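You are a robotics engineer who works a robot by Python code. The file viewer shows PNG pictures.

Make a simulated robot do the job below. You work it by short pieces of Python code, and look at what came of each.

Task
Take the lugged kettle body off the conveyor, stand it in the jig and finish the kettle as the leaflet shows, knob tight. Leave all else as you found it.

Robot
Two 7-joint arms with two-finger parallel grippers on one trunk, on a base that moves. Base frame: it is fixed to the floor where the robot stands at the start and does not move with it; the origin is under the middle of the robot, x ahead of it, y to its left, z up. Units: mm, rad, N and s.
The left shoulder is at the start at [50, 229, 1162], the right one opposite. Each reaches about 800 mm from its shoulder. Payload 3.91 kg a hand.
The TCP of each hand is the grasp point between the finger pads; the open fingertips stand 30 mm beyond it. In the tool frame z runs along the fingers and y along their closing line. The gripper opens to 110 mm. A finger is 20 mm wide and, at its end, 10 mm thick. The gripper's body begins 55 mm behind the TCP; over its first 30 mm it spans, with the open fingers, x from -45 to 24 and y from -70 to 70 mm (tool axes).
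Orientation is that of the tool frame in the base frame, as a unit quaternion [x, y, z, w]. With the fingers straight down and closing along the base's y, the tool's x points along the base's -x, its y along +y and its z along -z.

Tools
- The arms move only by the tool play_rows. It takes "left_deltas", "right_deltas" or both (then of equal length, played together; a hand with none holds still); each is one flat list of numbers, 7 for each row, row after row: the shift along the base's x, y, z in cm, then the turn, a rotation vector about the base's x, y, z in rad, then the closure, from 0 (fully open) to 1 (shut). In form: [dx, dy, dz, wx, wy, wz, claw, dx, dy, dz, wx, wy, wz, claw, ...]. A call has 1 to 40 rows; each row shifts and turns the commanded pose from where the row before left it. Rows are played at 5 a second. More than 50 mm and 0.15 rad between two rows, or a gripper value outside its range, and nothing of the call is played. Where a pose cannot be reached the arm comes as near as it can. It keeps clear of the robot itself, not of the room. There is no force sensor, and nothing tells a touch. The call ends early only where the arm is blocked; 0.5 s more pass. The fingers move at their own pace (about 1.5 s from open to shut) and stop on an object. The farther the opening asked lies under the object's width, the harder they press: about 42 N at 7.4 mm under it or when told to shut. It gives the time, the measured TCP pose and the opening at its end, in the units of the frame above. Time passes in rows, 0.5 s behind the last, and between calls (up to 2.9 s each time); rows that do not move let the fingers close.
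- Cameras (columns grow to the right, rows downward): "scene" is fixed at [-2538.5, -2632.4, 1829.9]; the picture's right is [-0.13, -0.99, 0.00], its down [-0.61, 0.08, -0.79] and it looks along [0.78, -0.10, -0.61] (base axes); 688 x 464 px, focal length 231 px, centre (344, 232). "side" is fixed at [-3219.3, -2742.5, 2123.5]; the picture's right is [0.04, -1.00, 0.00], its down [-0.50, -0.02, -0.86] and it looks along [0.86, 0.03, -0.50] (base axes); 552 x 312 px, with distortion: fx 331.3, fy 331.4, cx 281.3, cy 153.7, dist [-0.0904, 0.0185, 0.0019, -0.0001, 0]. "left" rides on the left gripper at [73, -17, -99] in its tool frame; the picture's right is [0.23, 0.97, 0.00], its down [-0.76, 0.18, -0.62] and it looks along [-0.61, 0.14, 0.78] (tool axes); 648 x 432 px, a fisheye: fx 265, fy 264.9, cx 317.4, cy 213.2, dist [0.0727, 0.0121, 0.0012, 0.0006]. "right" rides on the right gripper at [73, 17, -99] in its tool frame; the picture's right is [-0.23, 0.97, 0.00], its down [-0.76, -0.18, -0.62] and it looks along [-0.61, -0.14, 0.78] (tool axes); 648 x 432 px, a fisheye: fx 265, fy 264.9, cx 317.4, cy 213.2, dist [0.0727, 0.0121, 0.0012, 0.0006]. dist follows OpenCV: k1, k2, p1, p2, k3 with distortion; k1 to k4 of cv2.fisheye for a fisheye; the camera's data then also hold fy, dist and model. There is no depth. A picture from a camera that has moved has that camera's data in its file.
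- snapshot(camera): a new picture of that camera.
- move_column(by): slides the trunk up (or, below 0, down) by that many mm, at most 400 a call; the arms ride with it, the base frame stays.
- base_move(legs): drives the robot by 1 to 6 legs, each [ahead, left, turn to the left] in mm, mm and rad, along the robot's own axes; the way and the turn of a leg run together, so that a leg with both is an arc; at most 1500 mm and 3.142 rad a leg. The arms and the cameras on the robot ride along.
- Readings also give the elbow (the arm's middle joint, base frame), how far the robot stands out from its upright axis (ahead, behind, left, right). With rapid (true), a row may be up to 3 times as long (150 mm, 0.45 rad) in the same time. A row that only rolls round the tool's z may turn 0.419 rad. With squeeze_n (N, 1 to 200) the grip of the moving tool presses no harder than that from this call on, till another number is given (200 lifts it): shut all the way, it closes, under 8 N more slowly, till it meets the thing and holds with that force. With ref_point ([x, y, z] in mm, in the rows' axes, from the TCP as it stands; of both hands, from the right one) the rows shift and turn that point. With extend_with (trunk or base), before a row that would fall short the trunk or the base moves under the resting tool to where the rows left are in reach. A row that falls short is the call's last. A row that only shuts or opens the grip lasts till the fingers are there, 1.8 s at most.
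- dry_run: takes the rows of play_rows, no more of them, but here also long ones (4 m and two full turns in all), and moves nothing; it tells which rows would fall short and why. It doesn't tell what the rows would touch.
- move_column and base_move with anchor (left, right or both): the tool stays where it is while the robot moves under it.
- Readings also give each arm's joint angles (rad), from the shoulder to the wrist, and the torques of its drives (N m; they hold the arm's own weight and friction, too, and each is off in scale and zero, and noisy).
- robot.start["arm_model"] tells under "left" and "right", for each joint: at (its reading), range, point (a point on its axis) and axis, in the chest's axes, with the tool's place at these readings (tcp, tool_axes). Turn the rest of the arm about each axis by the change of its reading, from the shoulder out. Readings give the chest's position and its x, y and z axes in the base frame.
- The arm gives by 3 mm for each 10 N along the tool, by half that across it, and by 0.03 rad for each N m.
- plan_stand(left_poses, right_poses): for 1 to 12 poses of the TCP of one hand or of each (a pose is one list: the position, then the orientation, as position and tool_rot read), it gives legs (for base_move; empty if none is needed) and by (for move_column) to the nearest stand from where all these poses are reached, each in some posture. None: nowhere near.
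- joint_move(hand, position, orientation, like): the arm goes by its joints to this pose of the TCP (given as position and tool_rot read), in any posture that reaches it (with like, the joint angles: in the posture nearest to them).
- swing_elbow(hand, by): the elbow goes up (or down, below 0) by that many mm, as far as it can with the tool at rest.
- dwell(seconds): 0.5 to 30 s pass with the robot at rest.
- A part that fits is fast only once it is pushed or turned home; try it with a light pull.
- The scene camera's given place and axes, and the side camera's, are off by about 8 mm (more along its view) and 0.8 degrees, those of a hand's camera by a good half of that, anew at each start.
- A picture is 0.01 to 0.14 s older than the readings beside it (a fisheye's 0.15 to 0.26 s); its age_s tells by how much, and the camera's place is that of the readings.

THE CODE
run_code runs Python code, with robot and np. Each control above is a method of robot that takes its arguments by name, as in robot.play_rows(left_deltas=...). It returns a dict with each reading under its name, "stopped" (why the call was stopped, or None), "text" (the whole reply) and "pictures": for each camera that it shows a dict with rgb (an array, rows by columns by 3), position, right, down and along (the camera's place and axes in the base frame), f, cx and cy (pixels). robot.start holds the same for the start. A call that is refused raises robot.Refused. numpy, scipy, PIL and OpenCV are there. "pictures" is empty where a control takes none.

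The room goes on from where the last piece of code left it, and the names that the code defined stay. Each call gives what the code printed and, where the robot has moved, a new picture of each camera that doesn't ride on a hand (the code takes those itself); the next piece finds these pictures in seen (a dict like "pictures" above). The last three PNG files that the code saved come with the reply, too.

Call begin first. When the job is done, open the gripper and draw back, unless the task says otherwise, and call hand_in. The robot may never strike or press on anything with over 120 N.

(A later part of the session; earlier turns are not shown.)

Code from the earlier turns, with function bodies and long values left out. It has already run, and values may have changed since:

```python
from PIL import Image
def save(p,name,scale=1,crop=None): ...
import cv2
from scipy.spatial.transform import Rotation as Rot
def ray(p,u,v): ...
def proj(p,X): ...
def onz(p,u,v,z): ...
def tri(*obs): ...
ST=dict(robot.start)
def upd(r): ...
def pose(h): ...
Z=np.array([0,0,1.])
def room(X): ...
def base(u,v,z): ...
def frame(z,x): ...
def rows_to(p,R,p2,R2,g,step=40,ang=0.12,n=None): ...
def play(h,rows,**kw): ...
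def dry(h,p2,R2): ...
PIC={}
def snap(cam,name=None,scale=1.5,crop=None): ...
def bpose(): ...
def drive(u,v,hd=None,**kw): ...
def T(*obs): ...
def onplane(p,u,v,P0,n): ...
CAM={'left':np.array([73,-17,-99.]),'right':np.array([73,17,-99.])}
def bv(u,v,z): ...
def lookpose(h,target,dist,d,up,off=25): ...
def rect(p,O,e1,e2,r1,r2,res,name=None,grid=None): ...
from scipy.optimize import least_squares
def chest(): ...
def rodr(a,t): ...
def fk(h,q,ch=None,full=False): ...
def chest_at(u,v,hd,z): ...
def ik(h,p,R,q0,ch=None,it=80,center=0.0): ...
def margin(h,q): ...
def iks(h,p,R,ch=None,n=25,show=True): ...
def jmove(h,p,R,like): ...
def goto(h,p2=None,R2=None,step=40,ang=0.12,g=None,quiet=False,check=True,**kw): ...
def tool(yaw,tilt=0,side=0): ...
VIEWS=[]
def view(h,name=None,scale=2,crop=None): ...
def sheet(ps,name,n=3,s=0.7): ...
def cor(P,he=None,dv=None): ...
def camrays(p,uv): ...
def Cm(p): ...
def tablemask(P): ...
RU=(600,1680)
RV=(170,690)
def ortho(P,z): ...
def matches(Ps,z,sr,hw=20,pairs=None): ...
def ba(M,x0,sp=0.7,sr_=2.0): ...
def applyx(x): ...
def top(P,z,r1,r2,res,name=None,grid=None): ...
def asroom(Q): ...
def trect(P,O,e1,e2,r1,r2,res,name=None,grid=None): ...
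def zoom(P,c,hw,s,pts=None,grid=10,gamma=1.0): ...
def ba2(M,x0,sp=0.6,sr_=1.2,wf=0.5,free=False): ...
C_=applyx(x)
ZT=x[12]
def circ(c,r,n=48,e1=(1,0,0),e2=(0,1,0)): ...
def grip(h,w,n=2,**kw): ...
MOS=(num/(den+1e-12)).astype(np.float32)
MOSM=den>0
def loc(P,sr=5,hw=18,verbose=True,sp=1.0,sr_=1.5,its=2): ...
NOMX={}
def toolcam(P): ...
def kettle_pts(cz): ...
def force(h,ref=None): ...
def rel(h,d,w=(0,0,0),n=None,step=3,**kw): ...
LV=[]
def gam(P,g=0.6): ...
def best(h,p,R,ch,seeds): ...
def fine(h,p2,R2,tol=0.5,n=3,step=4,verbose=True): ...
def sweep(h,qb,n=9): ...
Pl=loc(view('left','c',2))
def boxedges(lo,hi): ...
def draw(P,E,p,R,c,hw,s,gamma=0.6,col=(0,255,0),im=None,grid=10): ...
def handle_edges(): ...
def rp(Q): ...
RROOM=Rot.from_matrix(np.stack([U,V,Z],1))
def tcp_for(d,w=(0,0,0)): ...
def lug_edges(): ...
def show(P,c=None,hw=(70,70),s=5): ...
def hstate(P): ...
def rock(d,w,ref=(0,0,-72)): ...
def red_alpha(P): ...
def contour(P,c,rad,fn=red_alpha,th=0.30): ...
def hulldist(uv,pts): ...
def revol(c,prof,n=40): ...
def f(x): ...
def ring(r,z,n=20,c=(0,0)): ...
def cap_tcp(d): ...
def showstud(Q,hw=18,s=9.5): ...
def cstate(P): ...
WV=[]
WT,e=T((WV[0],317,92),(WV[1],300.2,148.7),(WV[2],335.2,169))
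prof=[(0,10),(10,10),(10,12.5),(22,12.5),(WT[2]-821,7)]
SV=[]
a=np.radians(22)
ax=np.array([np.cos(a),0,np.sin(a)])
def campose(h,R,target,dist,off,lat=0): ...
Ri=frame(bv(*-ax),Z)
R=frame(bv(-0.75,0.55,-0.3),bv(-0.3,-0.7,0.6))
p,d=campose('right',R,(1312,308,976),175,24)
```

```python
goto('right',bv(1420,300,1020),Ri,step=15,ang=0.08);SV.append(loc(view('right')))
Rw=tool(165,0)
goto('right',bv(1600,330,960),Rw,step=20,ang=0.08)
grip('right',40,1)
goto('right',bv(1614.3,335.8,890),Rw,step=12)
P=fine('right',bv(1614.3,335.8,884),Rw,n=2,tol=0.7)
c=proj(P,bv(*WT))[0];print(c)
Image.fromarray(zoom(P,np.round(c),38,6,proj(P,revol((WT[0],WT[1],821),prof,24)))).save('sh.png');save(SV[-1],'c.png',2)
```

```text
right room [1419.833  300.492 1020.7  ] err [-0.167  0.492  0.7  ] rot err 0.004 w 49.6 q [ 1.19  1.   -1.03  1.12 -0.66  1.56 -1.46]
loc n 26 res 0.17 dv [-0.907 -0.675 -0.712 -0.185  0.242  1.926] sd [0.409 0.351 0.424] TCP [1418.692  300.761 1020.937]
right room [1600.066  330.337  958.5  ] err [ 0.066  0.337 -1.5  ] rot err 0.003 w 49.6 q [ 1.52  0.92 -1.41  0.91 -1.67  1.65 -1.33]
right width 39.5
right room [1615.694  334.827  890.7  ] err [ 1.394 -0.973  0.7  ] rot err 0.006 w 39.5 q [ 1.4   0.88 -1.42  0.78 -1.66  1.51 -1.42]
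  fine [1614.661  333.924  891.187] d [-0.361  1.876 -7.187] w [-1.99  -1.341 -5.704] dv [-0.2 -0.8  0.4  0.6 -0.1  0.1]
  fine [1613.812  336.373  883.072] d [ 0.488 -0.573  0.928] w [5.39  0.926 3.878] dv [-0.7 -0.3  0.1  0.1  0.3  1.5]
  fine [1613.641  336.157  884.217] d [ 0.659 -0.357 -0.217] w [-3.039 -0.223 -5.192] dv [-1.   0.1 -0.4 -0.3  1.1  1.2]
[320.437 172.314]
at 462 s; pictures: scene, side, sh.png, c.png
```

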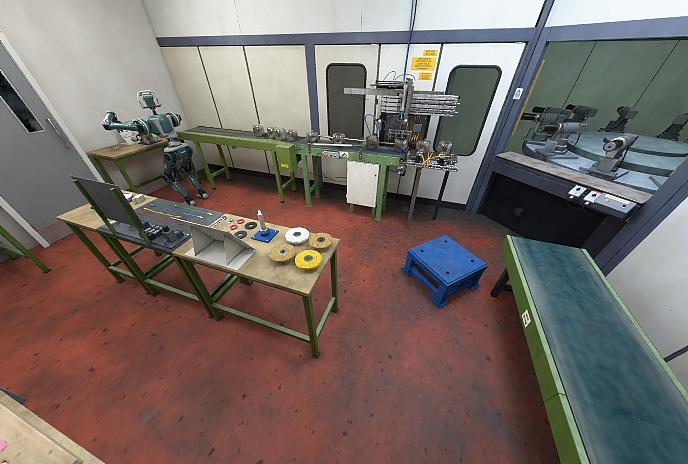

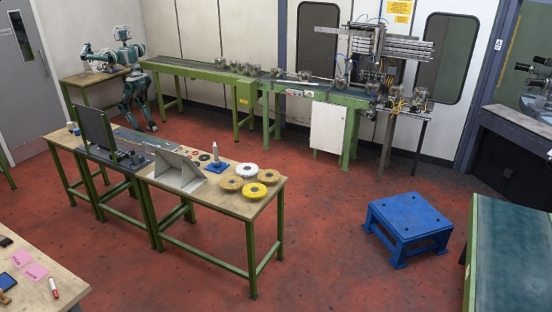

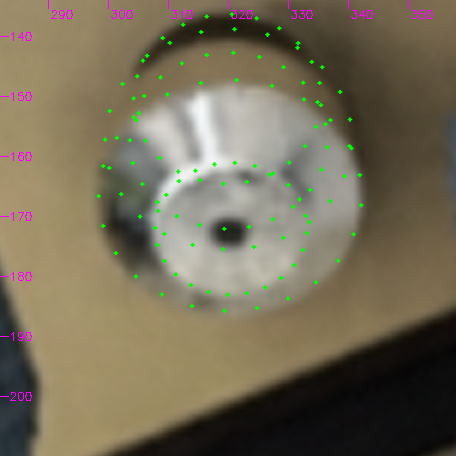

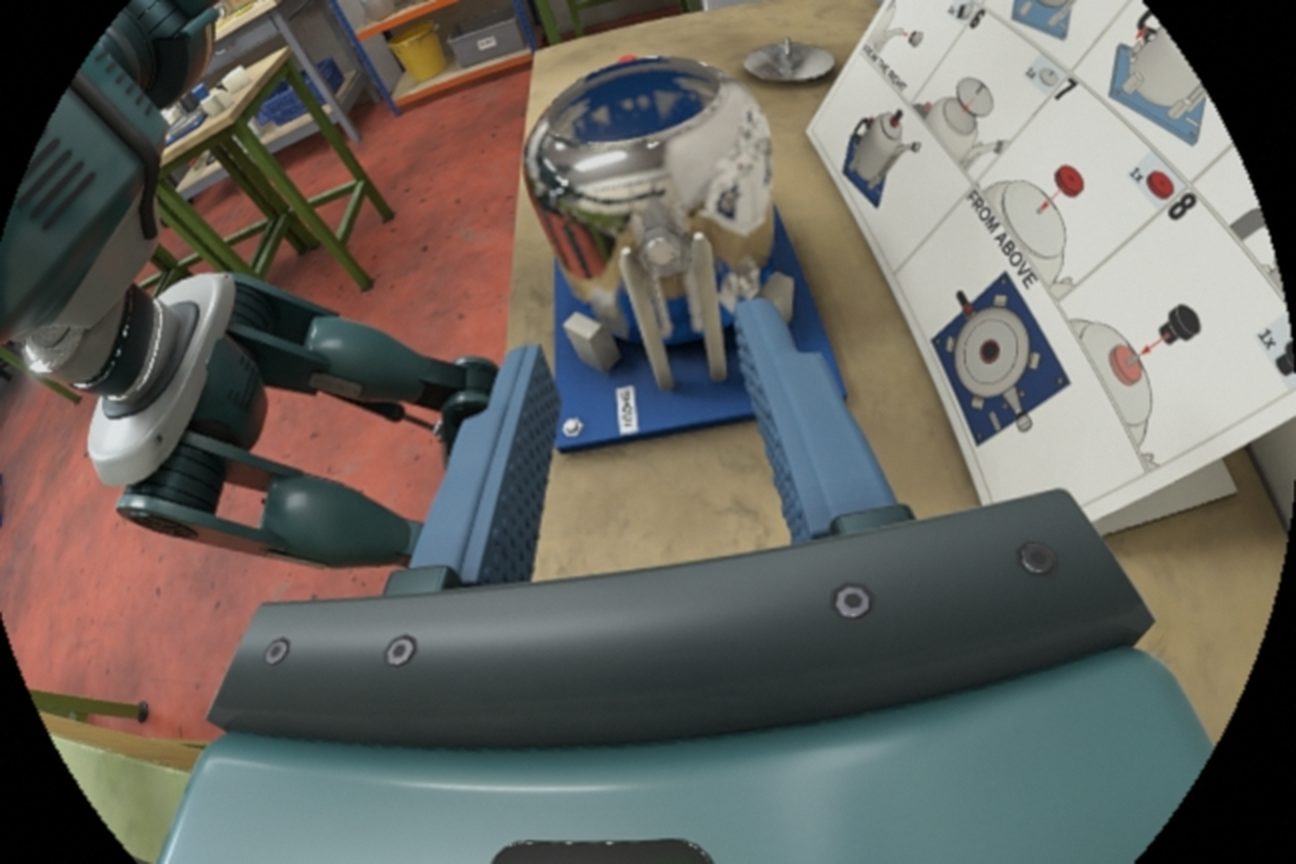

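```python
rel('right',(0.5,-0.3,-24.5),step=4)
Pa=loc(view('right'))
grip('right',30,1);grip('right',0,2,squeeze_n=6);grip('right',0,2,squeeze_n=200)
Pb=loc(view('right'))
rel('right',(0,0,50),step=6)
Pc=loc(view('right'));print(ST['right_width'])
pt,Rt=Pa['true'];wp=Rt.inv().apply(bv(WT[0],WT[1],821)-pt);wR=Rt.inv()*RROOM;print(wp,wR.apply([0,0,1]))
WE=ring(10,0)+ring(12.5,11)+ring(12.5,22)+ring(7,27.8)+ring(1.3,27.8,8)
sheet([draw(toolcam(Q),WE,wp,wR,(325,185),(35,40),6.5,0.8) for Q in(Pa,Pb,Pc)],'sh',3,1)
```

```text
loc n 89 res 0.17 dv [-0.997 -0.602  1.043  0.456 -0.253  0.792] sd [0.081 0.084 0.109] TCP [1615.218  334.999  859.941]
right width 29.7
right width 24.0
right width 23.3
loc n 93 res 0.19 dv [-1.045 -0.548  1.226  0.358 -0.372  1.033] sd [0.079 0.084 0.107] TCP [1615.229  335.073  860.117]
loc n 115 res 0.14 dv [-0.941 -0.454 -0.127  0.372  0.404  0.374] sd [0.132 0.136 0.13 ] TCP [1614.806  334.99   911.036]
23.3
[ 1.013  0.498 38.945] [ 0.003  0.002 -1.   ]
at 470 s; pictures: scene, side, sh.png
```

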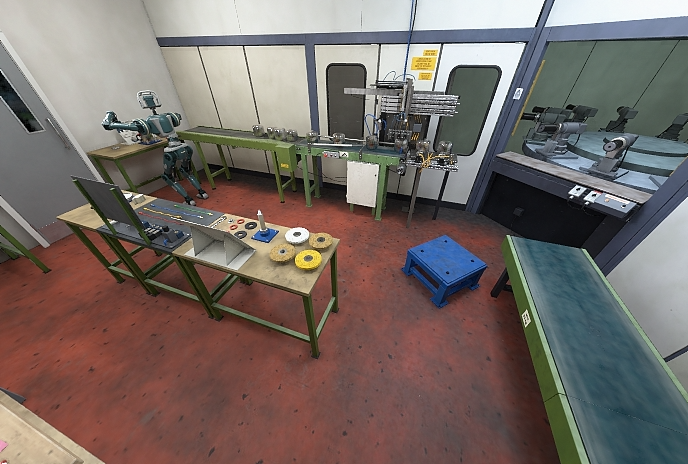

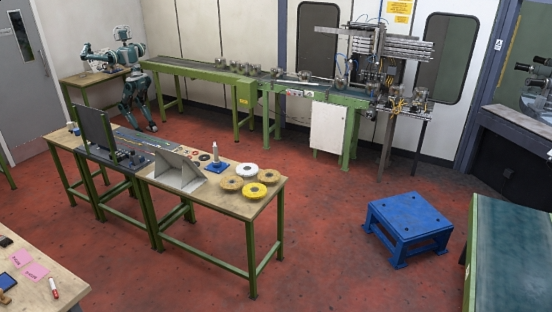

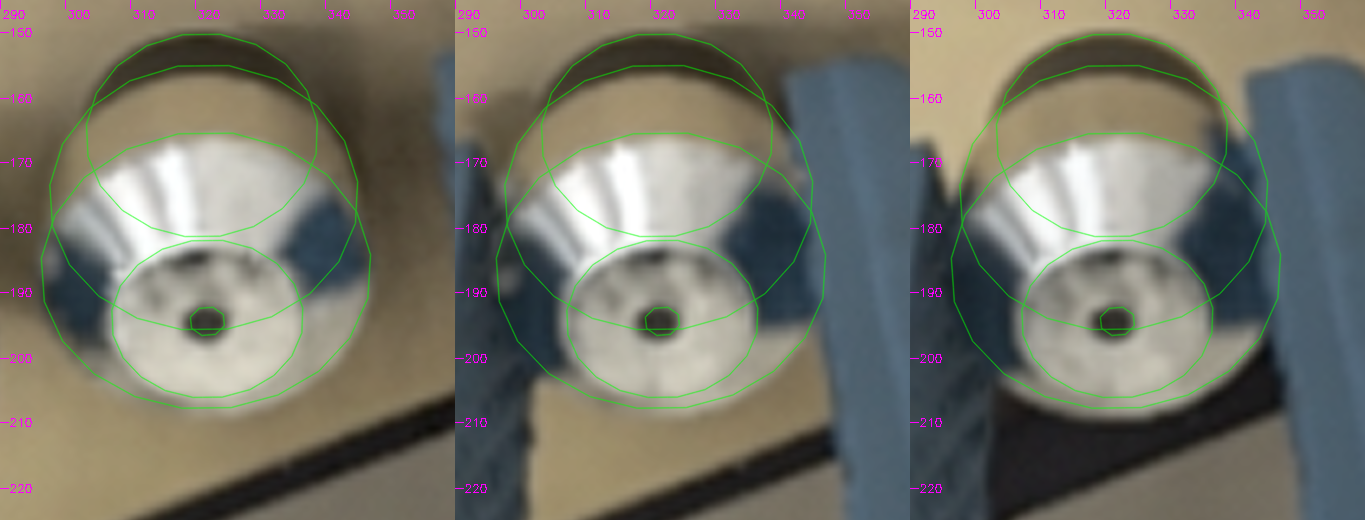

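```python
wp=np.array([0.8,0.2,38.9]);TIP=np.array([1317.5,308.2,977.])
def wh_tcp(s,d=(0,0,0)): return bv(*(TIP+s*ax+np.array(d)))-Ri.apply(wp)
goto('right',bv(1560,325,1000),tool(175,25),step=15,ang=0.08)
goto('right',wh_tcp(70),Ri,step=15,ang=0.08)
goto('right',wh_tcp(35),Ri,step=8);SV.append(loc(view('right')))
RT=frame(bv(*ax),Z)
def showtip(Q,hw=16,s=10.5):
    c=np.round(proj(Q,bv(*TIP))[0])
    return [zoom(Q,c,hw,s,None,5,1),draw(Q,ring(5.3,0,16)+ring(5.3,-13,16),bv(*TIP),RT,c,hw,s,1,grid=5)]
ims=[showtip(Q) for Q in SV]
sheet([i[0] for i in ims]+[i[1] for i in ims],'sh',4,1)
```

```text
right room [1558.679  326.28  1000.3  ] err [-1.321  1.28   0.3  ] rot err 0.003 w 23.3 q [ 1.5   0.93 -1.23  0.8  -1.36  1.75 -1.55]
right room [1419.819  307.29  1016.8  ] err [ 1.049 -0.71  -0.253] rot err 0.004 w 23.3 q [ 1.15  0.96 -0.98  1.06 -0.7   1.58 -1.48]
right room [1387.411  310.57  1002.8  ] err [ 1.093  2.57  -1.142] rot err 0.008 w 23.3 q [ 1.12  0.94 -0.99  1.14 -0.73  1.49 -1.46]
loc: few matches 3
at 476 s; pictures: scene, side, sh.png
```

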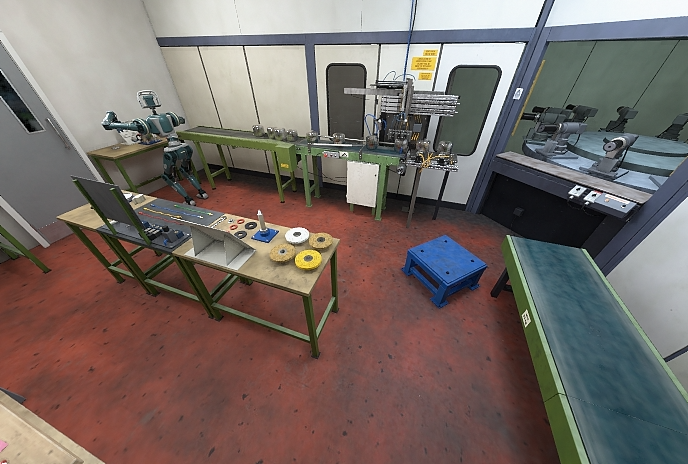

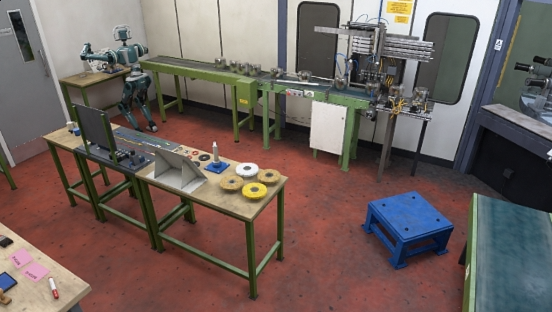

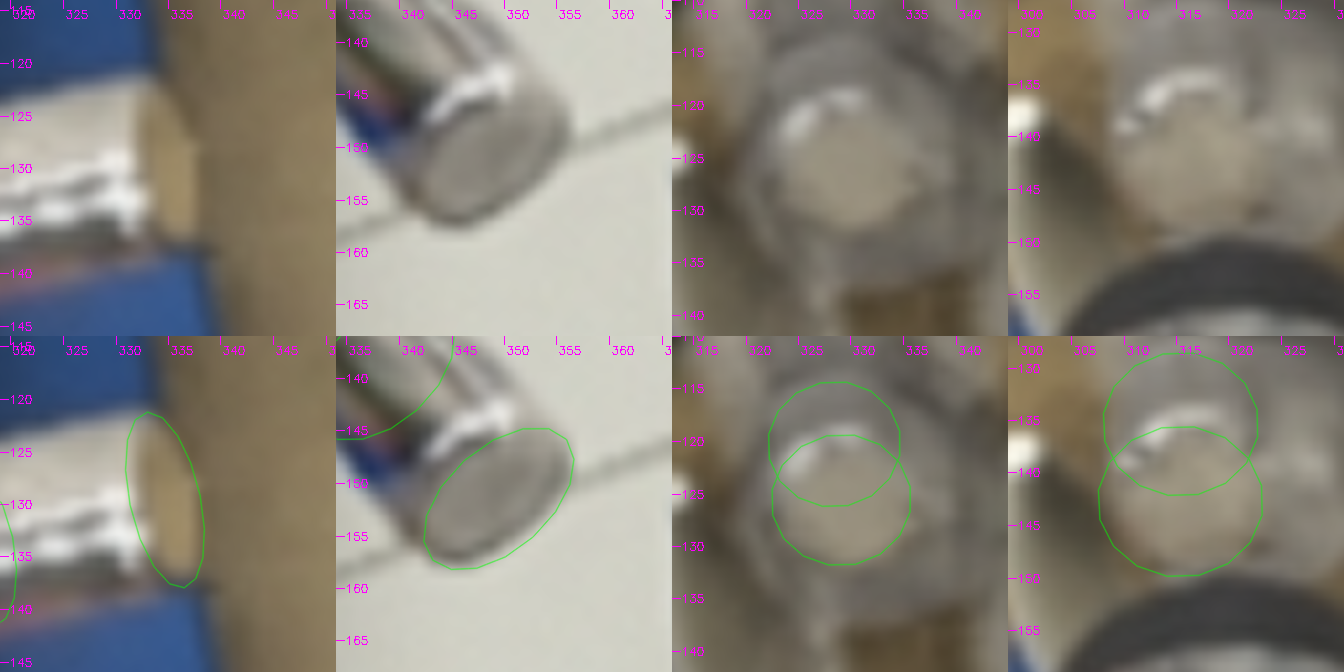

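```python
LP=dict(O=np.array([1005,468,818.]),e1=np.array([1,0,0.]),e2=np.array([0,0.5,0.866]))
LR1=(5,440);LR2=(5,310);LS=1.2
def lpt(x_,y): return bv(*(LP['O']+(LR1[0]+x_/LS)*LP['e1']+(LR2[1]-y/LS)*LP['e2']))
def lortho(P):
    g=cv2.cvtColor(P['rgb'],cv2.COLOR_RGB2GRAY).astype(np.float32);Q=dict(P);Q['rgb']=g
    im=rect(Q,LP['O'],LP['e1'],LP['e2'],LR1,LR2,LS)
    hsv=cv2.cvtColor(P['rgb'],cv2.COLOR_RGB2HSV);wm=((hsv[...,1]<40)&(hsv[...,2]>150)).astype(np.float32)
    yy,xx=np.mgrid[:432,:648];wm*=(np.hypot(xx-317,yy-213)<315)&(yy<300)&(yy>2);Q['rgb']=wm
    w=cv2.blur(rect(Q,LP['O'],LP['e1'],LP['e2'],LR1,LR2,LS),(41,41))
    Q['rgb']=((np.hypot(xx-317,yy-213)<315)&(yy<300)&(yy>2)).astype(np.float32);ins=cv2.erode((rect(Q,LP['O'],LP['e1'],LP['e2'],LR1,LR2,LS)>0.9).astype(np.uint8),np.ones((41,41)))
    a,b=np.meshgrid(np.arange(im.shape[1]),np.arange(im.shape[0]));X=LP['O']+(LR1[0]+a[...,None]/LS)*LP['e1']+(LR2[1]-b[...,None]/LS)*LP['e2']
    dd=X-room(P['position']);n=np.cross(LP['e1'],LP['e2']);gs=(dd**2).sum(-1)/np.abs(dd@n)
    im=cv2.GaussianBlur(im,(0,0),1.6);return im,(w>0.35)&(ins>0)&(gs<650),gs
def lmatch(A,ma,B,mb,sr,hw=18,th=0.9,stp=18):
    out=[]
    for y in range(hw+sr,A.shape[0]-hw-sr,stp):
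        for x_ in range(hw+sr,A.shape[1]-hw-sr,stp):
            if not(ma[y,x_] and mb[y,x_]):continue
            t=A[y-hw:y+hw+1,x_-hw:x_+hw+1]
            gy,gx=np.gradient(t);ev=np.linalg.eigvalsh([[np.mean(gx*gx),np.mean(gx*gy)],[np.mean(gx*gy),np.mean(gy*gy)]])
            if ev[0]<4:continue
            s=cv2.matchTemplate(B[y-hw-sr:y+hw+sr+1,x_-hw-sr:x_+hw+sr+1],t,cv2.TM_CCOEFF_NORMED);_,mx,_,(a,b)=cv2.minMaxLoc(s)
            if mx<th or min(a,b)==0 or max(a,b)==2*sr:continue
            fx=lambda l,c,r:0.5*(l-r)/(l-2*c+r)
            out.append((x_,y,x_+a-sr+fx(*s[b,a-1:a+2]),y+b-sr+fx(*s[b-1:b+2,a])))
    return out
LVW=[C_[k] for k in(0,1,2,4,5,7,8,16,17,18)]+[PIC['hdone'],PIC['hdone2'],PIC['capdone'],SV[0],SV[2],Pl,LV[2]]
for it,sr in enumerate((16,5)):
    LO_=[lortho(P) for P in LVW];pts=[]
    for i in range(len(LVW)):
        for j in range(i+1,len(LVW)):
            if np.linalg.norm(LVW[i]['position']-LVW[j]['position'])<120:continue
            for m in lmatch(LO_[i][0],LO_[i][1],LO_[j][0],LO_[j][1],sr,stp=30):
                X,e=T((LVW[i],*proj(LVW[i],lpt(*m[:2]))[0]),(LVW[j],*proj(LVW[j],lpt(*m[2:]))[0]))
                if e[0]<0.6:pts.append(X)
    pts=np.array(pts)
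    for k in range(4):
        c=pts.mean(0);n=np.linalg.svd(pts-c,full_matrices=False)[2][2];d=(pts-c)@n;pts=pts[np.abs(d)<2.5*d.std()]
    n*=-np.sign(n[1]);e1_=np.array([1,0,0.])-n*n[0];e1_/=np.linalg.norm(e1_);e2_=np.cross(n,e1_)
    LP=dict(O=LP['O']-n*((LP['O']-c)@n),e1=e1_,e2=e2_);print(len(pts),d.std(),LP)
LO_=[lortho(P) for P in LVW]
st=np.array([np.where(m,im/np.median(im[m]) if m.any() else im,np.nan) for im,m,gs in LO_])
import warnings;warnings.simplefilter('ignore')
med=np.nanmedian(st,0);num=0;den=1e-12
for s_,(im,m,gs) in zip(st,LO_):
    ok=m&(cv2.blur(np.nan_to_num(np.abs(s_-med),nan=0).astype(np.float32),(15,15))<0.1);w=cv2.blur(ok.astype(np.float32),(9,9))*ok*(300/gs)**3
    num=num+np.nan_to_num(s_)*w;den=den+w
LMOS=(200*num/den).astype(np.float32);LMM=cv2.erode((den>1e-6).astype(np.uint8),np.ones((37,37)))>0
Image.fromarray(cv2.resize(np.clip(LMOS,0,255).astype(np.uint8),None,fx=2,fy=2)).save('mos.png')
```

```text
346 0.4563518640418273 {'O': array([1005.009,  461.064,  822.059]), 'e1': array([ 1.   ,  0.001, -0.001]), 'e2': array([-0.   ,  0.505,  0.863])}
424 0.4563080248692026 {'O': array([1005.009,  461.246,  821.952]), 'e1': array([ 1.   ,  0.001, -0.   ]), 'e2': array([0.   , 0.504, 0.864])}
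at 476 s; pictures: mos.png
```

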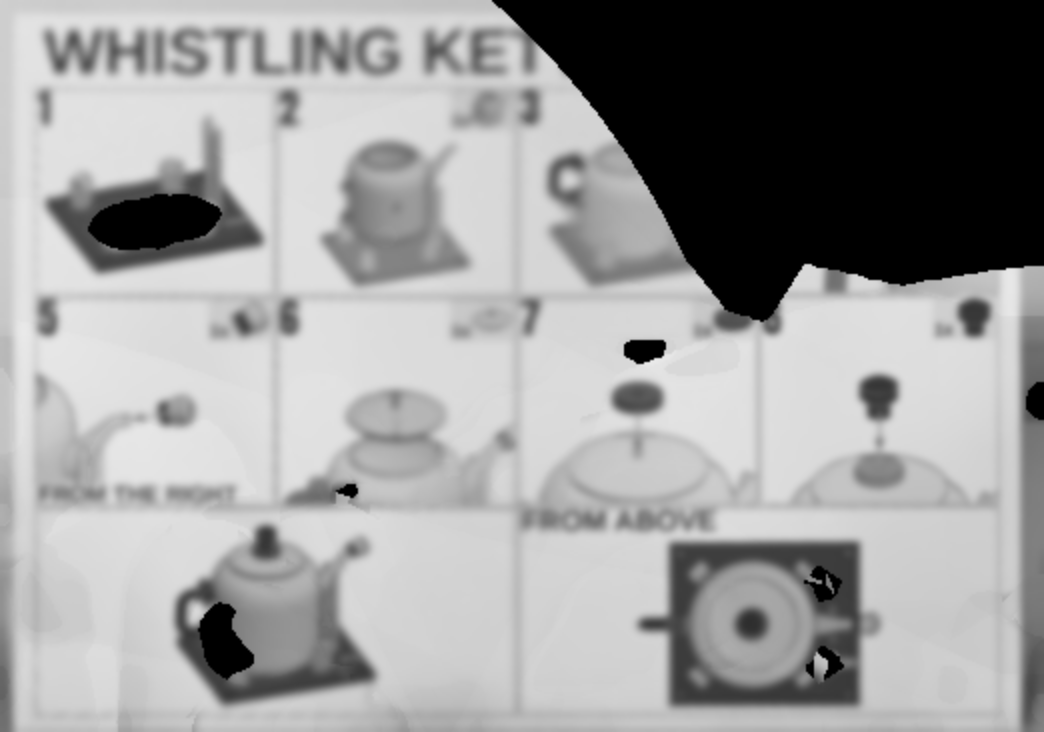

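```python
def loc(P,sr=5,hw=18,verbose=True,sp=1.0,sr_=1.5,its=2):
    dv=np.zeros(6)
    for it in range(its):
        Q=cor(P,None,dv);im,mm=ortho(Q,ZT);E=cv2.erode((mm&MOSM).astype(np.uint8),np.ones((2*hw+1,2*hw+1)),borderValue=0);X=[];uv=[]
        for y in range(hw+sr,im.shape[0]-hw-sr,14):
            for x_ in range(hw+sr,im.shape[1]-hw-sr,14):
                if not E[y,x_]:continue
                t=im[y-hw:y+hw+1,x_-hw:x_+hw+1]
                if t.std()<0.008:continue
                s=cv2.matchTemplate(MOS[y-hw-sr:y+hw+sr+1,x_-hw-sr:x_+hw+sr+1],t,cv2.TM_CCOEFF_NORMED)
                _,mx,_,(a,b)=cv2.minMaxLoc(s)
                if mx<0.7 or min(a,b)==0 or max(a,b)==2*sr:continue
                fx=lambda l,c,r:0.5*(l-r)/(l-2*c+r)
                X.append(bv(RU[0]+x_+a-sr+fx(*s[b,a-1:a+2]),RV[1]-y-(b-sr+fx(*s[b-1:b+2,a])),ZT));uv.append(proj(Q,bv(RU[0]+x_,RV[1]-y,ZT))[0])
        nt=len(X);im,mm,_=lortho(Q)
        for m in lmatch(im,mm,LMOS,LMM,6,th=0.92): X.append(lpt(*m[2:]));uv.append(proj(Q,lpt(*m[:2]))[0])
        if len(X)<6:
            print('loc: few matches',len(X))
            Q=cor(P);Q['true']=P['tcp'];Q['dv']=np.zeros(6);return Q
        X=np.array(X);uv=np.array(uv)
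        def f(d):
            e=(proj(cor(P,None,d),X)-uv)/0.35;n2=(e**2).sum(1,keepdims=True);e=e*np.sqrt(4*np.log1p(n2/4)/(n2+1e-12))*0.5
            return np.r_[e.ravel(),d[:3]/sp,d[3:]/sr_]
        s=least_squares(f,dv);dv=s.x
    Q=cor(P,None,dv);Q['dv']=dv
    n=cor(NOMX[P['hand']]);Rt=Cm(Q)@Cm(n).T;Q['true']=(Q['position']-Rt@n['position'],Rot.from_matrix(Rt))
    if verbose:print('loc n',nt,len(X)-nt,'res %.2f'%np.median(np.linalg.norm(proj(Q,X)-uv,axis=1)),'dv',dv,'sd',np.sqrt(np.diag(np.linalg.inv(s.jac.T@s.jac)))[:3],'TCP',room(Q['true'][0]))
    return Q
SV=[loc(Q) for Q in SV]
TIP,e=T((SV[0],334.6,129.8),(SV[1],349.0,151.0),(SV[2],329.4,125.8),(SV[3],315.5,143.0));print(TIP,e)
upv=np.array([-np.sin(a),0,np.cos(a)])
def wstate(P):
    pt,Rt=P['true'];d=room(pt+Rt.apply(wp))-TIP;o=np.array([d@ax,d[1],d@upv]);print('whistle along,side,up',o,'w',room((Rt*Ri.inv()).as_rotvec())*1000);return o
def wrel(s,v,h,**kw): return rel('right',s*ax+np.array([0,v,0])+h*upv,**kw)
a=np.radians(22);upv=np.array([-np.sin(a),0,np.cos(a)])
o=wstate(SV[3]);wrel(12-o[0],-o[1],-o[2]);P=loc(view('right'));o=wstate(P)
sheet(showtip(P,30,8),'sh',2,1)
```

```text
loc n 237 12 res 0.09 dv [-0.03  -1.061 -1.337 -0.16  -0.683  0.25 ] sd [0.23  0.252 0.233] TCP [1305.688  273.243 1032.315]
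loc n 2 128 res 0.14 dv [ 0.554  0.752 -0.914 -1.832 -0.753  0.119] sd [0.397 0.38  0.424] TCP [1357.614  265.054  981.071]
loc n 26 82 res 0.10 dv [-1.014 -0.544 -0.736 -0.706 -0.302  1.939] sd [0.274 0.252 0.287] TCP [1418.537  300.831 1020.913]
loc n 3 91 res 0.08 dv [-0.544 -0.619 -0.748 -0.546  0.863 -0.361] sd [0.297 0.274 0.367] TCP [1385.68   310.194 1003.474]
[1317.47   308.021  976.494] [0.2, 0.2, 0.5, 0.6]
whistle along,side,up [34.446  2.439  0.011] w [ 2.645 -6.483 -0.813]
loc n 0 77 res 0.08 dv [-0.893  0.637 -0.108 -0.235 -0.251  0.644] sd [0.312 0.34  0.418] TCP [1364.123  305.671  995.079]
whistle along,side,up [11.314 -2.035  0.305] w [ 2.938 -6.432 -2.046]
at 479 s; pictures: scene, side, sh.png
```

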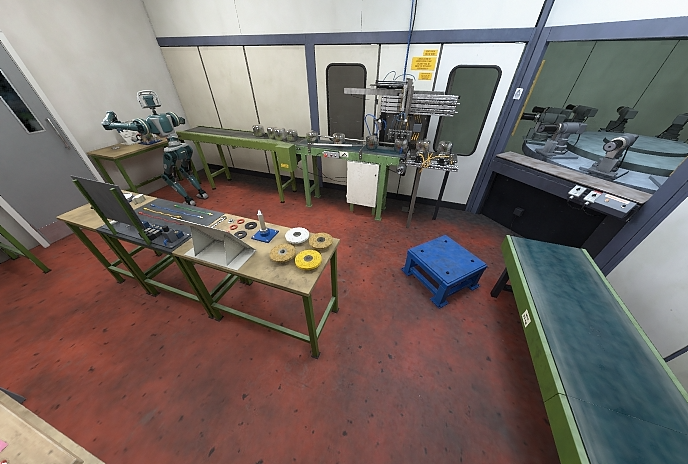

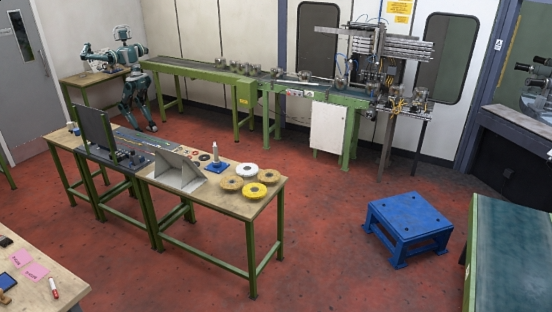

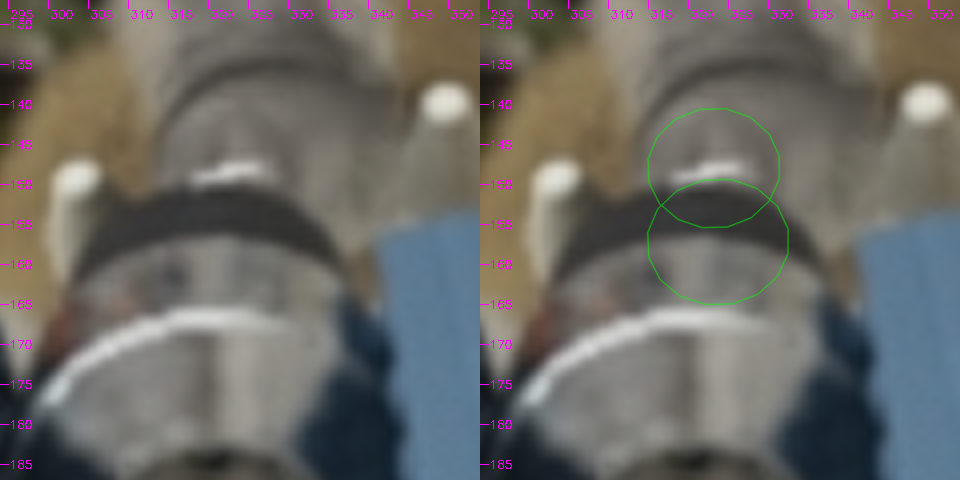

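```python
TIP=np.array([1317.5,308.2,976.6])
for s_ in(6,3,1.5):
    wrel(s_-o[0],-0.65*o[1],-0.65*o[2]);P=loc(view('right'),verbose=False);o=wstate(P)
t0=force('right');W0=P
ims=[zoom(P,(322,110),(110,100),3.1,None,50)]
if np.hypot(o[1],o[2])<0.8:
    for k in range(6):
        wrel(-1.5,0,0);F=force('right',t0);P=loc(view('right'),verbose=False);print('F',F,'axial %.1f'%(F@ax),end=' ');o=wstate(P)
        if np.abs(F).max()>3.5:break
ims.append(zoom(P,(322,110),(110,100),3.1,proj(P,circ((1191.5,309.3,983.5),49.5)),50))
ims[0]=zoom(W0,(322,110),(110,100),3.1,proj(W0,circ((1191.5,309.3,983.5),49.5)),50)
sheet(ims,'sh',2,1)
```

```text
whistle along,side,up [ 6.262 -0.122 -0.38 ] w [ 2.747 -6.011 -1.585]
whistle along,side,up [ 2.544 -0.082  0.081] w [ 2.678 -7.044 -1.686]
whistle along,side,up [ 1.687 -0.327  0.162] w [ 3.032 -6.476 -1.059]
F [ 0.5 -1.6 -0. ] axial 0.5 whistle along,side,up [0.481 0.345 0.647] w [ 2.337 -6.217 -1.878]
F [1.3 0.7 0.2] axial 1.3 whistle along,side,up [-0.928 -0.054  0.601] w [ 2.175 -6.665 -1.937]
F [ 2.1 -0.6 -0.3] axial 1.8 whistle along,side,up [-3.768  0.136 -0.459] w [ 4.569 -6.549 -2.434]
F [ 1.3  1.  -0.6] axial 1.0 whistle along,side,up [-4.28   0.264 -0.448] w [ 4.15  -6.195 -0.982]
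F [ 2.1 -0.4 -1.1] axial 1.5 whistle along,side,up [-6.279 -0.394  0.014] w [ 1.564 -7.744 -1.78 ]
F [ 1.8  0.6 -0.5] axial 1.5 whistle along,side,up [-7.17  -0.712  0.055] w [ 2.975 -7.937 -2.501]
at 488 s; pictures: scene, side, sh.png
```

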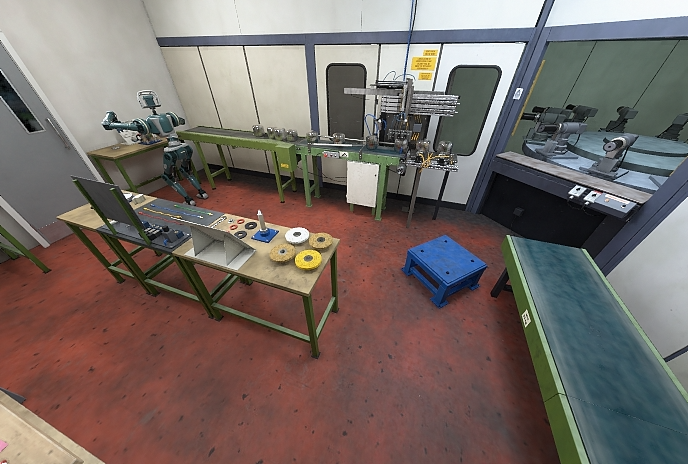

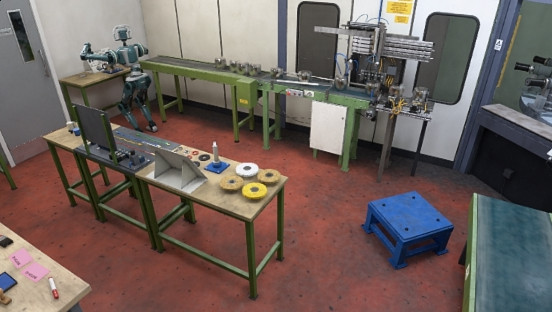

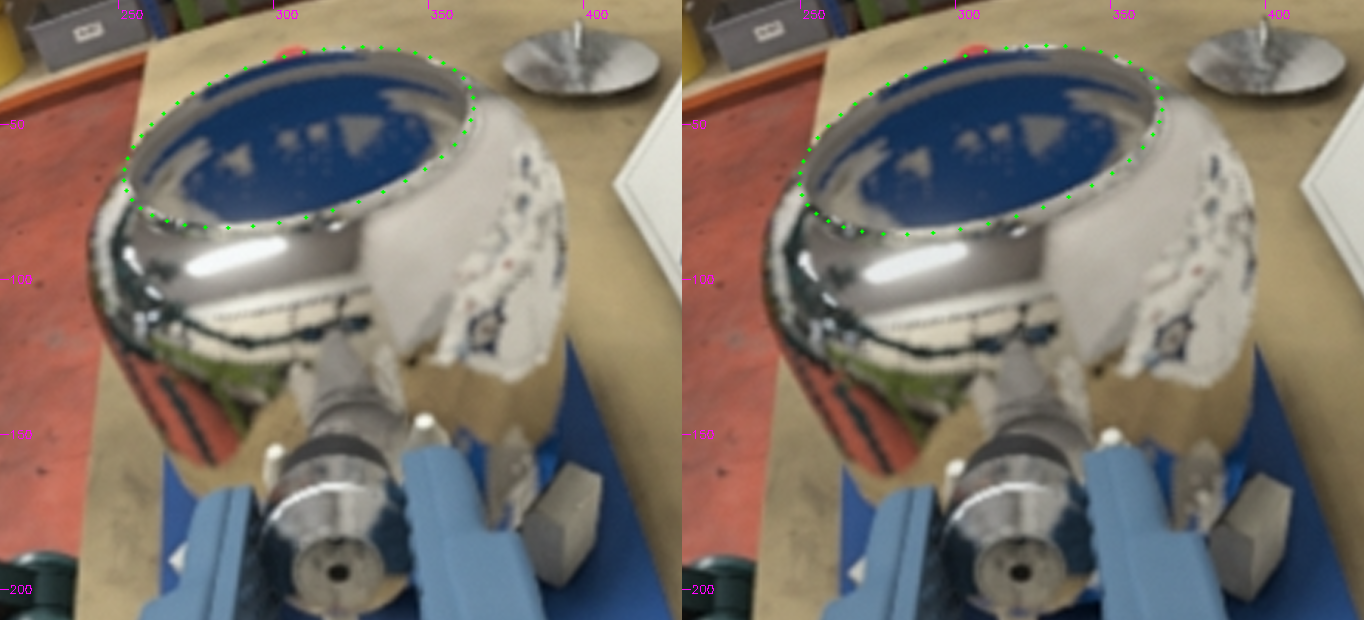

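```python
ims=[]
for k in range(8):
    wrel(-1.3,0.1,0);F=force('right',t0);P=loc(view('right'),verbose=False);print('F',F,'axial %.1f'%(F@ax),end=' ');o=wstate(P)
    ims.append(zoom(P,(322,85),(100,75),2.3,proj(P,circ((1191.5,309.3,983.5),49.5)),50))
    if F@ax>6 or np.abs(F).max()>7:break
sheet(ims[-6:],'sh',3,1)
```

```text
F [ 1.6  0.8 -0.4] axial 1.3 whistle along,side,up [-8.136 -0.917 -0.135] w [ 2.991 -7.867 -2.594]
F [1.6 0.5 0.1] axial 1.5 whistle along,side,up [-10.31   -0.119  -0.285] w [ 2.861 -6.077 -1.912]
F [ 1.  -0.2  0.2] axial 1.0 whistle along,side,up [-10.297  -0.148  -0.306] w [ 2.762 -6.107 -1.841]
F [4.4 0.2 1.3] axial 4.6 whistle along,side,up [-10.588   0.218  -0.329] w [ 3.49  -5.212 -2.718]
F [ 5.9 -0.6  2.1] axial 6.3 whistle along,side,up [-10.684   0.33   -0.22 ] w [ 2.698 -5.084 -3.315]
at 493 s; pictures: scene, side, sh.png
```

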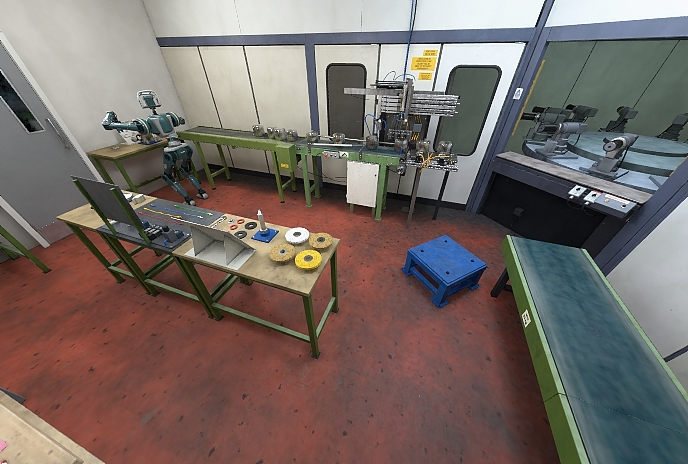

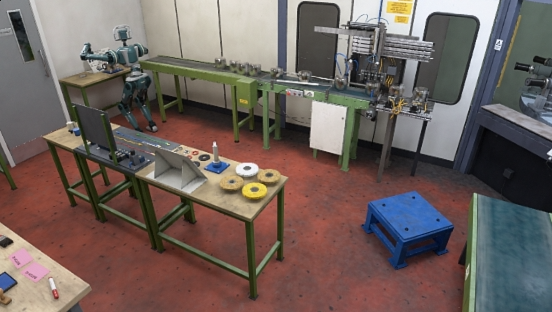

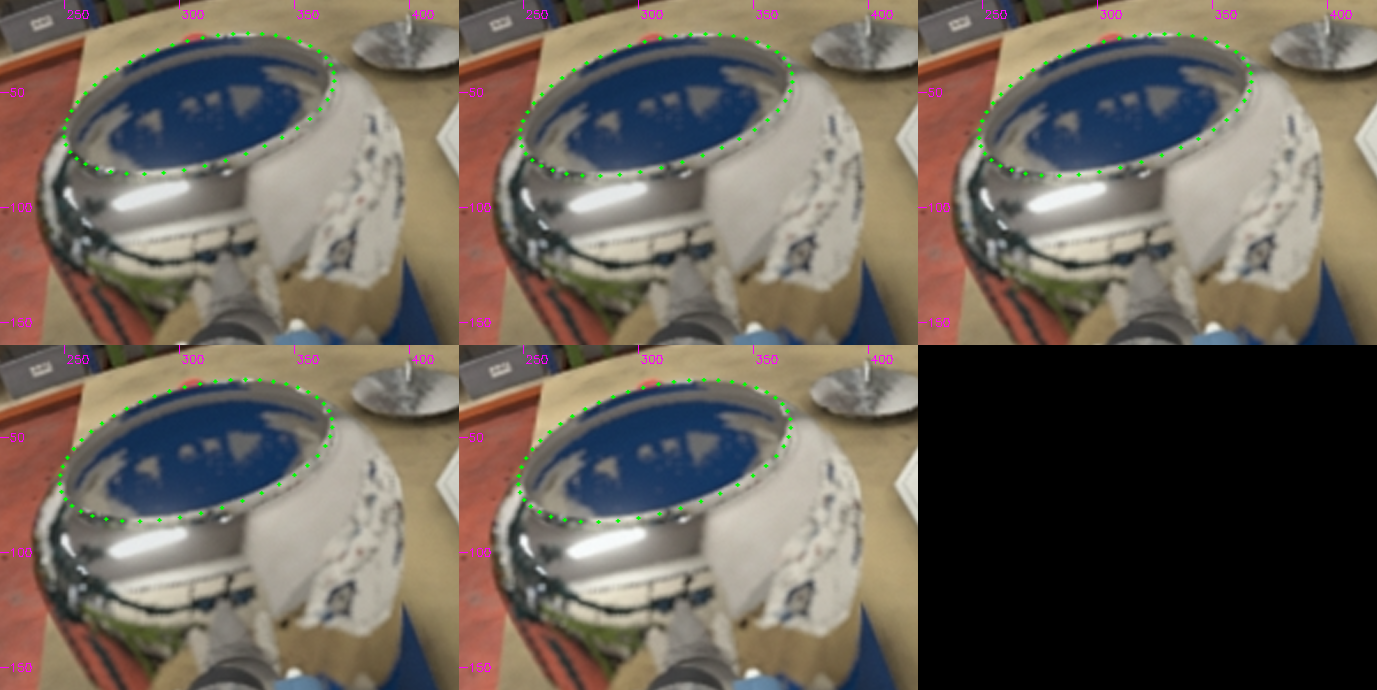

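```python
ims=[]
for ds in(-1.2,-1.0,4.0,2,1.5,1.2):
    wrel(ds,0,0,step=1.5);F=force('right',t0);P=loc(view('right'),verbose=False);print('F',F,'axial %.1f'%(F@ax),end=' ');o=wstate(P)
    ims.append(zoom(P,(322,140),(50,45),4.6,None,10))
    if F@ax<-4:break
sheet(ims,'sh',3,1)
```

```text
F [ 6.2 -1.1  3.2] axial 6.9 whistle along,side,up [-10.508   0.629  -0.208] w [ 3.513 -4.311 -2.879]
F [8.1 0.1 3.6] axial 8.9 whistle along,side,up [-10.561   0.678  -0.301] w [ 3.984 -3.93  -4.282]
F [ 2.5 -3.   1.9] axial 3.0 whistle along,side,up [-10.4     0.876  -0.363] w [ 0.386 -4.157 -0.884]
F [ 0.7 -1.6  0.3] axial 0.8 whistle along,side,up [-10.199   0.517  -0.388] w [ 1.241 -6.586 -1.614]
F [-0.3 -1.2 -1.3] axial -0.8 whistle along,side,up [-9.336  0.855 -0.333] w [ 2.989 -7.553 -1.595]
F [ 0.1 -2.1 -1.5] axial -0.5 whistle along,side,up [-7.079  0.961 -0.134] w [ 3.235 -8.008 -1.167]
at 499 s; pictures: scene, side, sh.png
```

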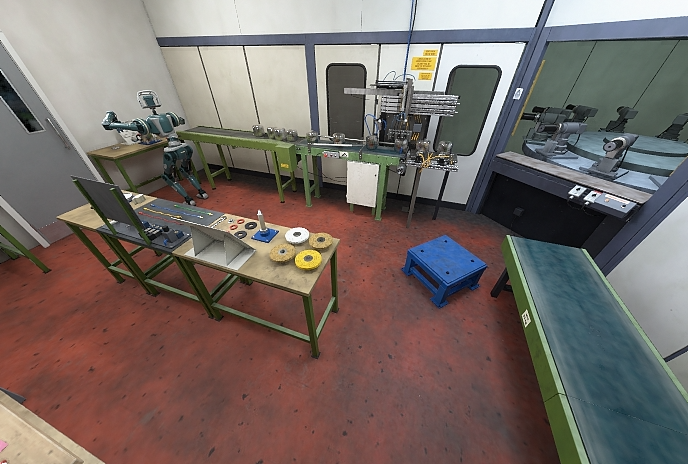

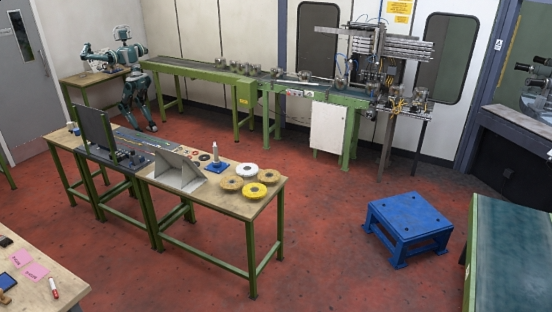

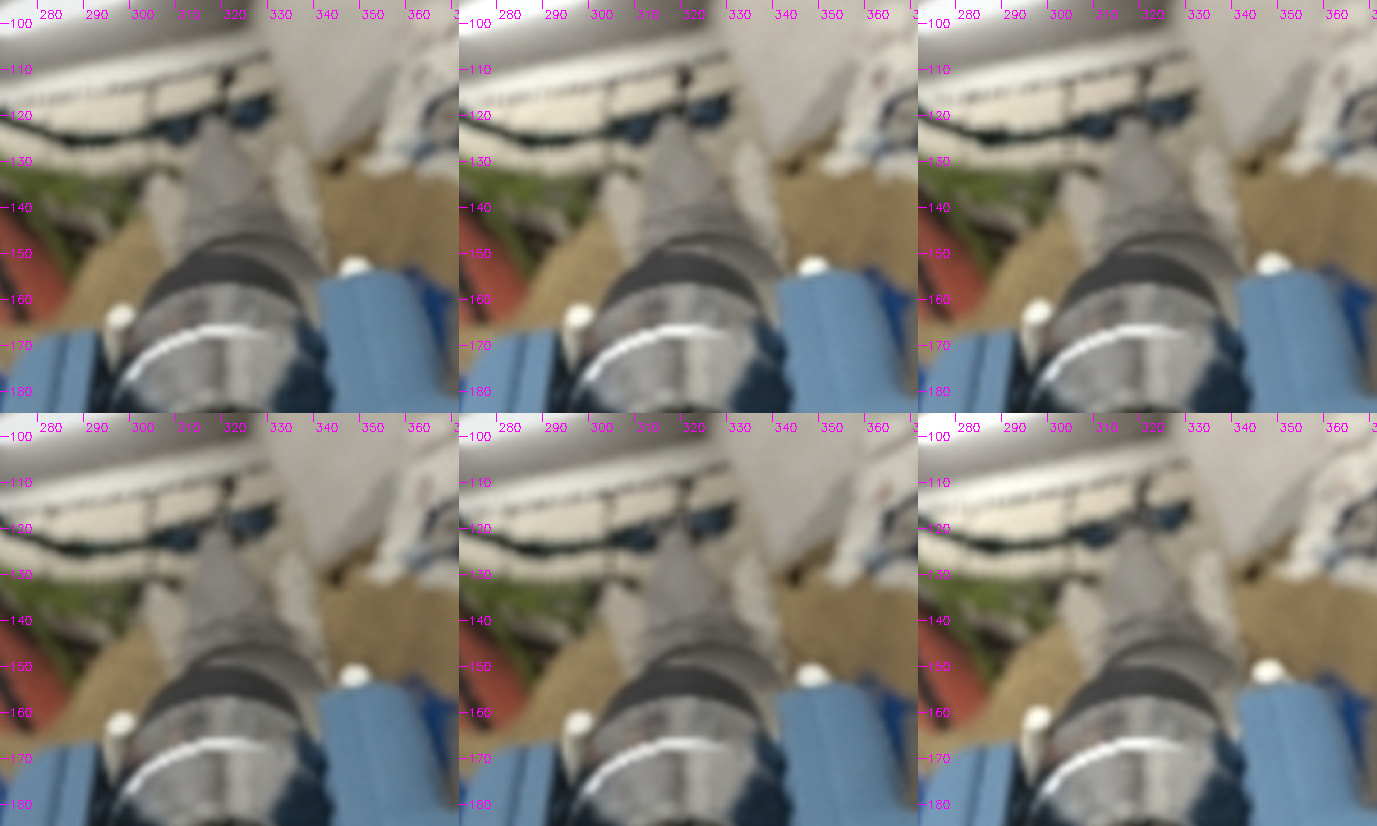

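```python
Ws=[loc(Q,verbose=False) for Q in VIEWS[-6:]]
def rimfit(Q,ref):
    out=[]
    for (r1,r2) in(((1125,1160),(280,340)),((1225,1260),(280,340))):
        A=cv2.cvtColor(top(ref,983.5,r1,r2,5),cv2.COLOR_RGB2GRAY).astype(np.float32);B=cv2.cvtColor(top(Q,983.5,r1,r2,5),cv2.COLOR_RGB2GRAY).astype(np.float32)
        s=cv2.matchTemplate(B,A[30:-30,40:-40],cv2.TM_CCOEFF_NORMED);_,mx,_,(a_,b_)=cv2.minMaxLoc(s);out+=[(a_-40)/5,-(b_-30)/5,round(mx,2)]
    return out
for Q in [W0]+Ws:
    print(rimfit(Q,W0),end=' ');wstate(Q)
def shift(A,B,box):
    x0,y0,x1,y1=box;s=6;f=lambda P:cv2.resize(cv2.cvtColor(P['rgb'],cv2.COLOR_RGB2GRAY),None,fx=s,fy=s,interpolation=cv2.INTER_CUBIC).astype(np.float32)
    a_,b_=f(A),f(B);r=cv2.matchTemplate(b_[(y0-6)*s:(y1+6)*s,(x0-6)*s:(x1+6)*s],a_[y0*s:y1*s,x0*s:x1*s],cv2.TM_CCOEFF_NORMED);_,mx,_,l=cv2.minMaxLoc(r);return np.round(np.array(l)/s-6,2),round(mx,2)
for Q in Ws: print('rim near',shift(Ws[1],Q,(270,78,320,95)),'root',shift(Ws[1],Q,(316,139,336,148)),'cap',shift(Ws[1],Q,(296,20,316,28)),'fork',shift(Ws[1],Q,(344,148,354,153)))
```

```text
[0.0, 0.0, 1.0, 0.0, 0.0, 1.0] whistle along,side,up [ 1.687 -0.327  0.162] w [ 3.032 -6.476 -1.059]
[-0.2, -0.4, 0.99, -0.6, 0.2, 0.99] whistle along,side,up [-10.508   0.629  -0.208] w [ 3.513 -4.311 -2.879]
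[-0.4, -0.6, 0.99, -0.6, 0.2, 0.99] whistle along,side,up [-10.561   0.678  -0.301] w [ 3.984 -3.93  -4.282]
[-1.0, 0.0, 0.98, -0.8, 0.6, 0.99] whistle along,side,up [-10.4     0.876  -0.363] w [ 0.386 -4.157 -0.884]
[-1.0, -0.4, 0.99, -0.8, 0.4, 0.99] whistle along,side,up [-10.199   0.517  -0.388] w [ 1.241 -6.586 -1.614]
[0.0, 0.0, 0.99, -0.2, 0.6, 0.99] whistle along,side,up [-9.336  0.855 -0.333] w [ 2.989 -7.553 -1.595]
[0.0, 0.0, 0.99, -0.2, 0.4, 0.99] whistle along,side,up [-7.079  0.961 -0.134] w [ 3.235 -8.008 -1.167]
rim near (array([0.17, 0.  ]), 1.0) root (array([0.17, 0.  ]), 1.0) cap (array([0.33, 0.  ]), 0.99) fork (array([0., 0.]), 1.0)
rim near (array([0., 0.]), 1.0) root (array([0., 0.]), 1.0) cap (array([0., 0.]), 1.0) fork (array([0., 0.]), 1.0)
rim near (array([ 0.33, -0.33]), 0.99) root (array([ 0.17, -0.33]), 0.98) cap (array([ 0.5, -0.5]), 0.98) fork (array([ 0., -1.]), 0.99)
rim near (array([ 0.33, -0.67]), 0.99) root (array([ 0.  , -0.67]), 0.98) cap (array([ 0.33, -1.  ]), 0.98) fork (array([ 0.  , -1.17]), 0.99)
rim near (array([ 0.5, -0.5]), 0.99) root (array([ 0.  , -0.67]), 0.98) cap (array([ 0.17, -0.67]), 0.98) fork (array([-0.33, -1.17]), 0.99)
rim near (array([ 0.67, -0.83]), 0.99) root (array([ 0. , -1.5]), 0.96) cap (array([ 0.33, -0.5 ]), 0.97) fork (array([-0.83, -2.17]), 0.99)
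at 499 s; pictures: none, as the robot has not moved
```

```python
wrel(-3,-0.6,0.2,step=1.5)
def wstep(ds,dv=0,dh=0):
    global P,o,F
    wrel(ds,dv,dh,step=1.5);F=force('right',t0);P=loc(view('right'),verbose=False);print('F',F,'axial %.1f'%(F@ax),'rim',rimfit(P,W0),end=' ');o=wstate(P)
for k in range(8):
    wstep(-1.8)
    if F@ax>20:break
Image.fromarray(zoom(P,(322,110),(110,100),4,proj(P,circ((1191.5,309.3,983.5),49.5)),50)).save('sh.png')
```

```text
F [3.6 1.2 0.3] axial 3.5 rim [-0.8, 0.0, 0.99, -1.2, 0.0, 0.99] whistle along,side,up [-10.407  -0.175   0.577] w [ 3.663 -5.487 -3.306]
F [ 4.3 -1.4  1.3] axial 4.5 rim [-0.6, -0.2, 0.99, -1.2, 0.0, 0.99] whistle along,side,up [-10.563   0.108   0.441] w [ 3.41  -5.338 -2.484]
F [ 6.3 -2.3  3.4] axial 7.1 rim [-0.8, 0.2, 0.98, -1.0, 0.0, 0.99] whistle along,side,up [-10.633   0.315   0.318] w [ 4.257 -4.216 -3.642]
F [ 8.5 -0.7  4. ] axial 9.4 rim [-1.2, -0.2, 0.99, -2.0, 0.2, 0.99] whistle along,side,up [-10.75    0.57    0.818] w [ 5.3    0.224 -5.553]
F [11.  -3.2  6.9] axial 12.8 rim [-1.4, -0.4, 0.98, -2.2, 0.2, 0.99] whistle along,side,up [-10.849   0.704   0.918] w [ 5.424  2.017 -4.711]
F [12.8 -3.   8.1] axial 14.9 rim [-1.4, -0.2, 0.98, -2.6, 0.0, 0.99] whistle along,side,up [-11.151   0.432   1.099] w [ 7.135  1.323 -6.551]
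F [17.2 -2.7  8. ] axial 18.9 rim [-1.8, -0.4, 0.98, -3.2, 0.2, 0.99] whistle along,side,up [-11.218   0.572   1.561] w [ 7.126  0.469 -7.002]
F [20.2 -1.8 10. ] axial 22.5 rim [-2.6, -0.8, 0.97, -4.2, 0.0, 0.99] whistle along,side,up [-11.084   0.561   2.369] w [ 5.767 -0.067 -7.364]
at 509 s; pictures: scene, side, sh.png
```

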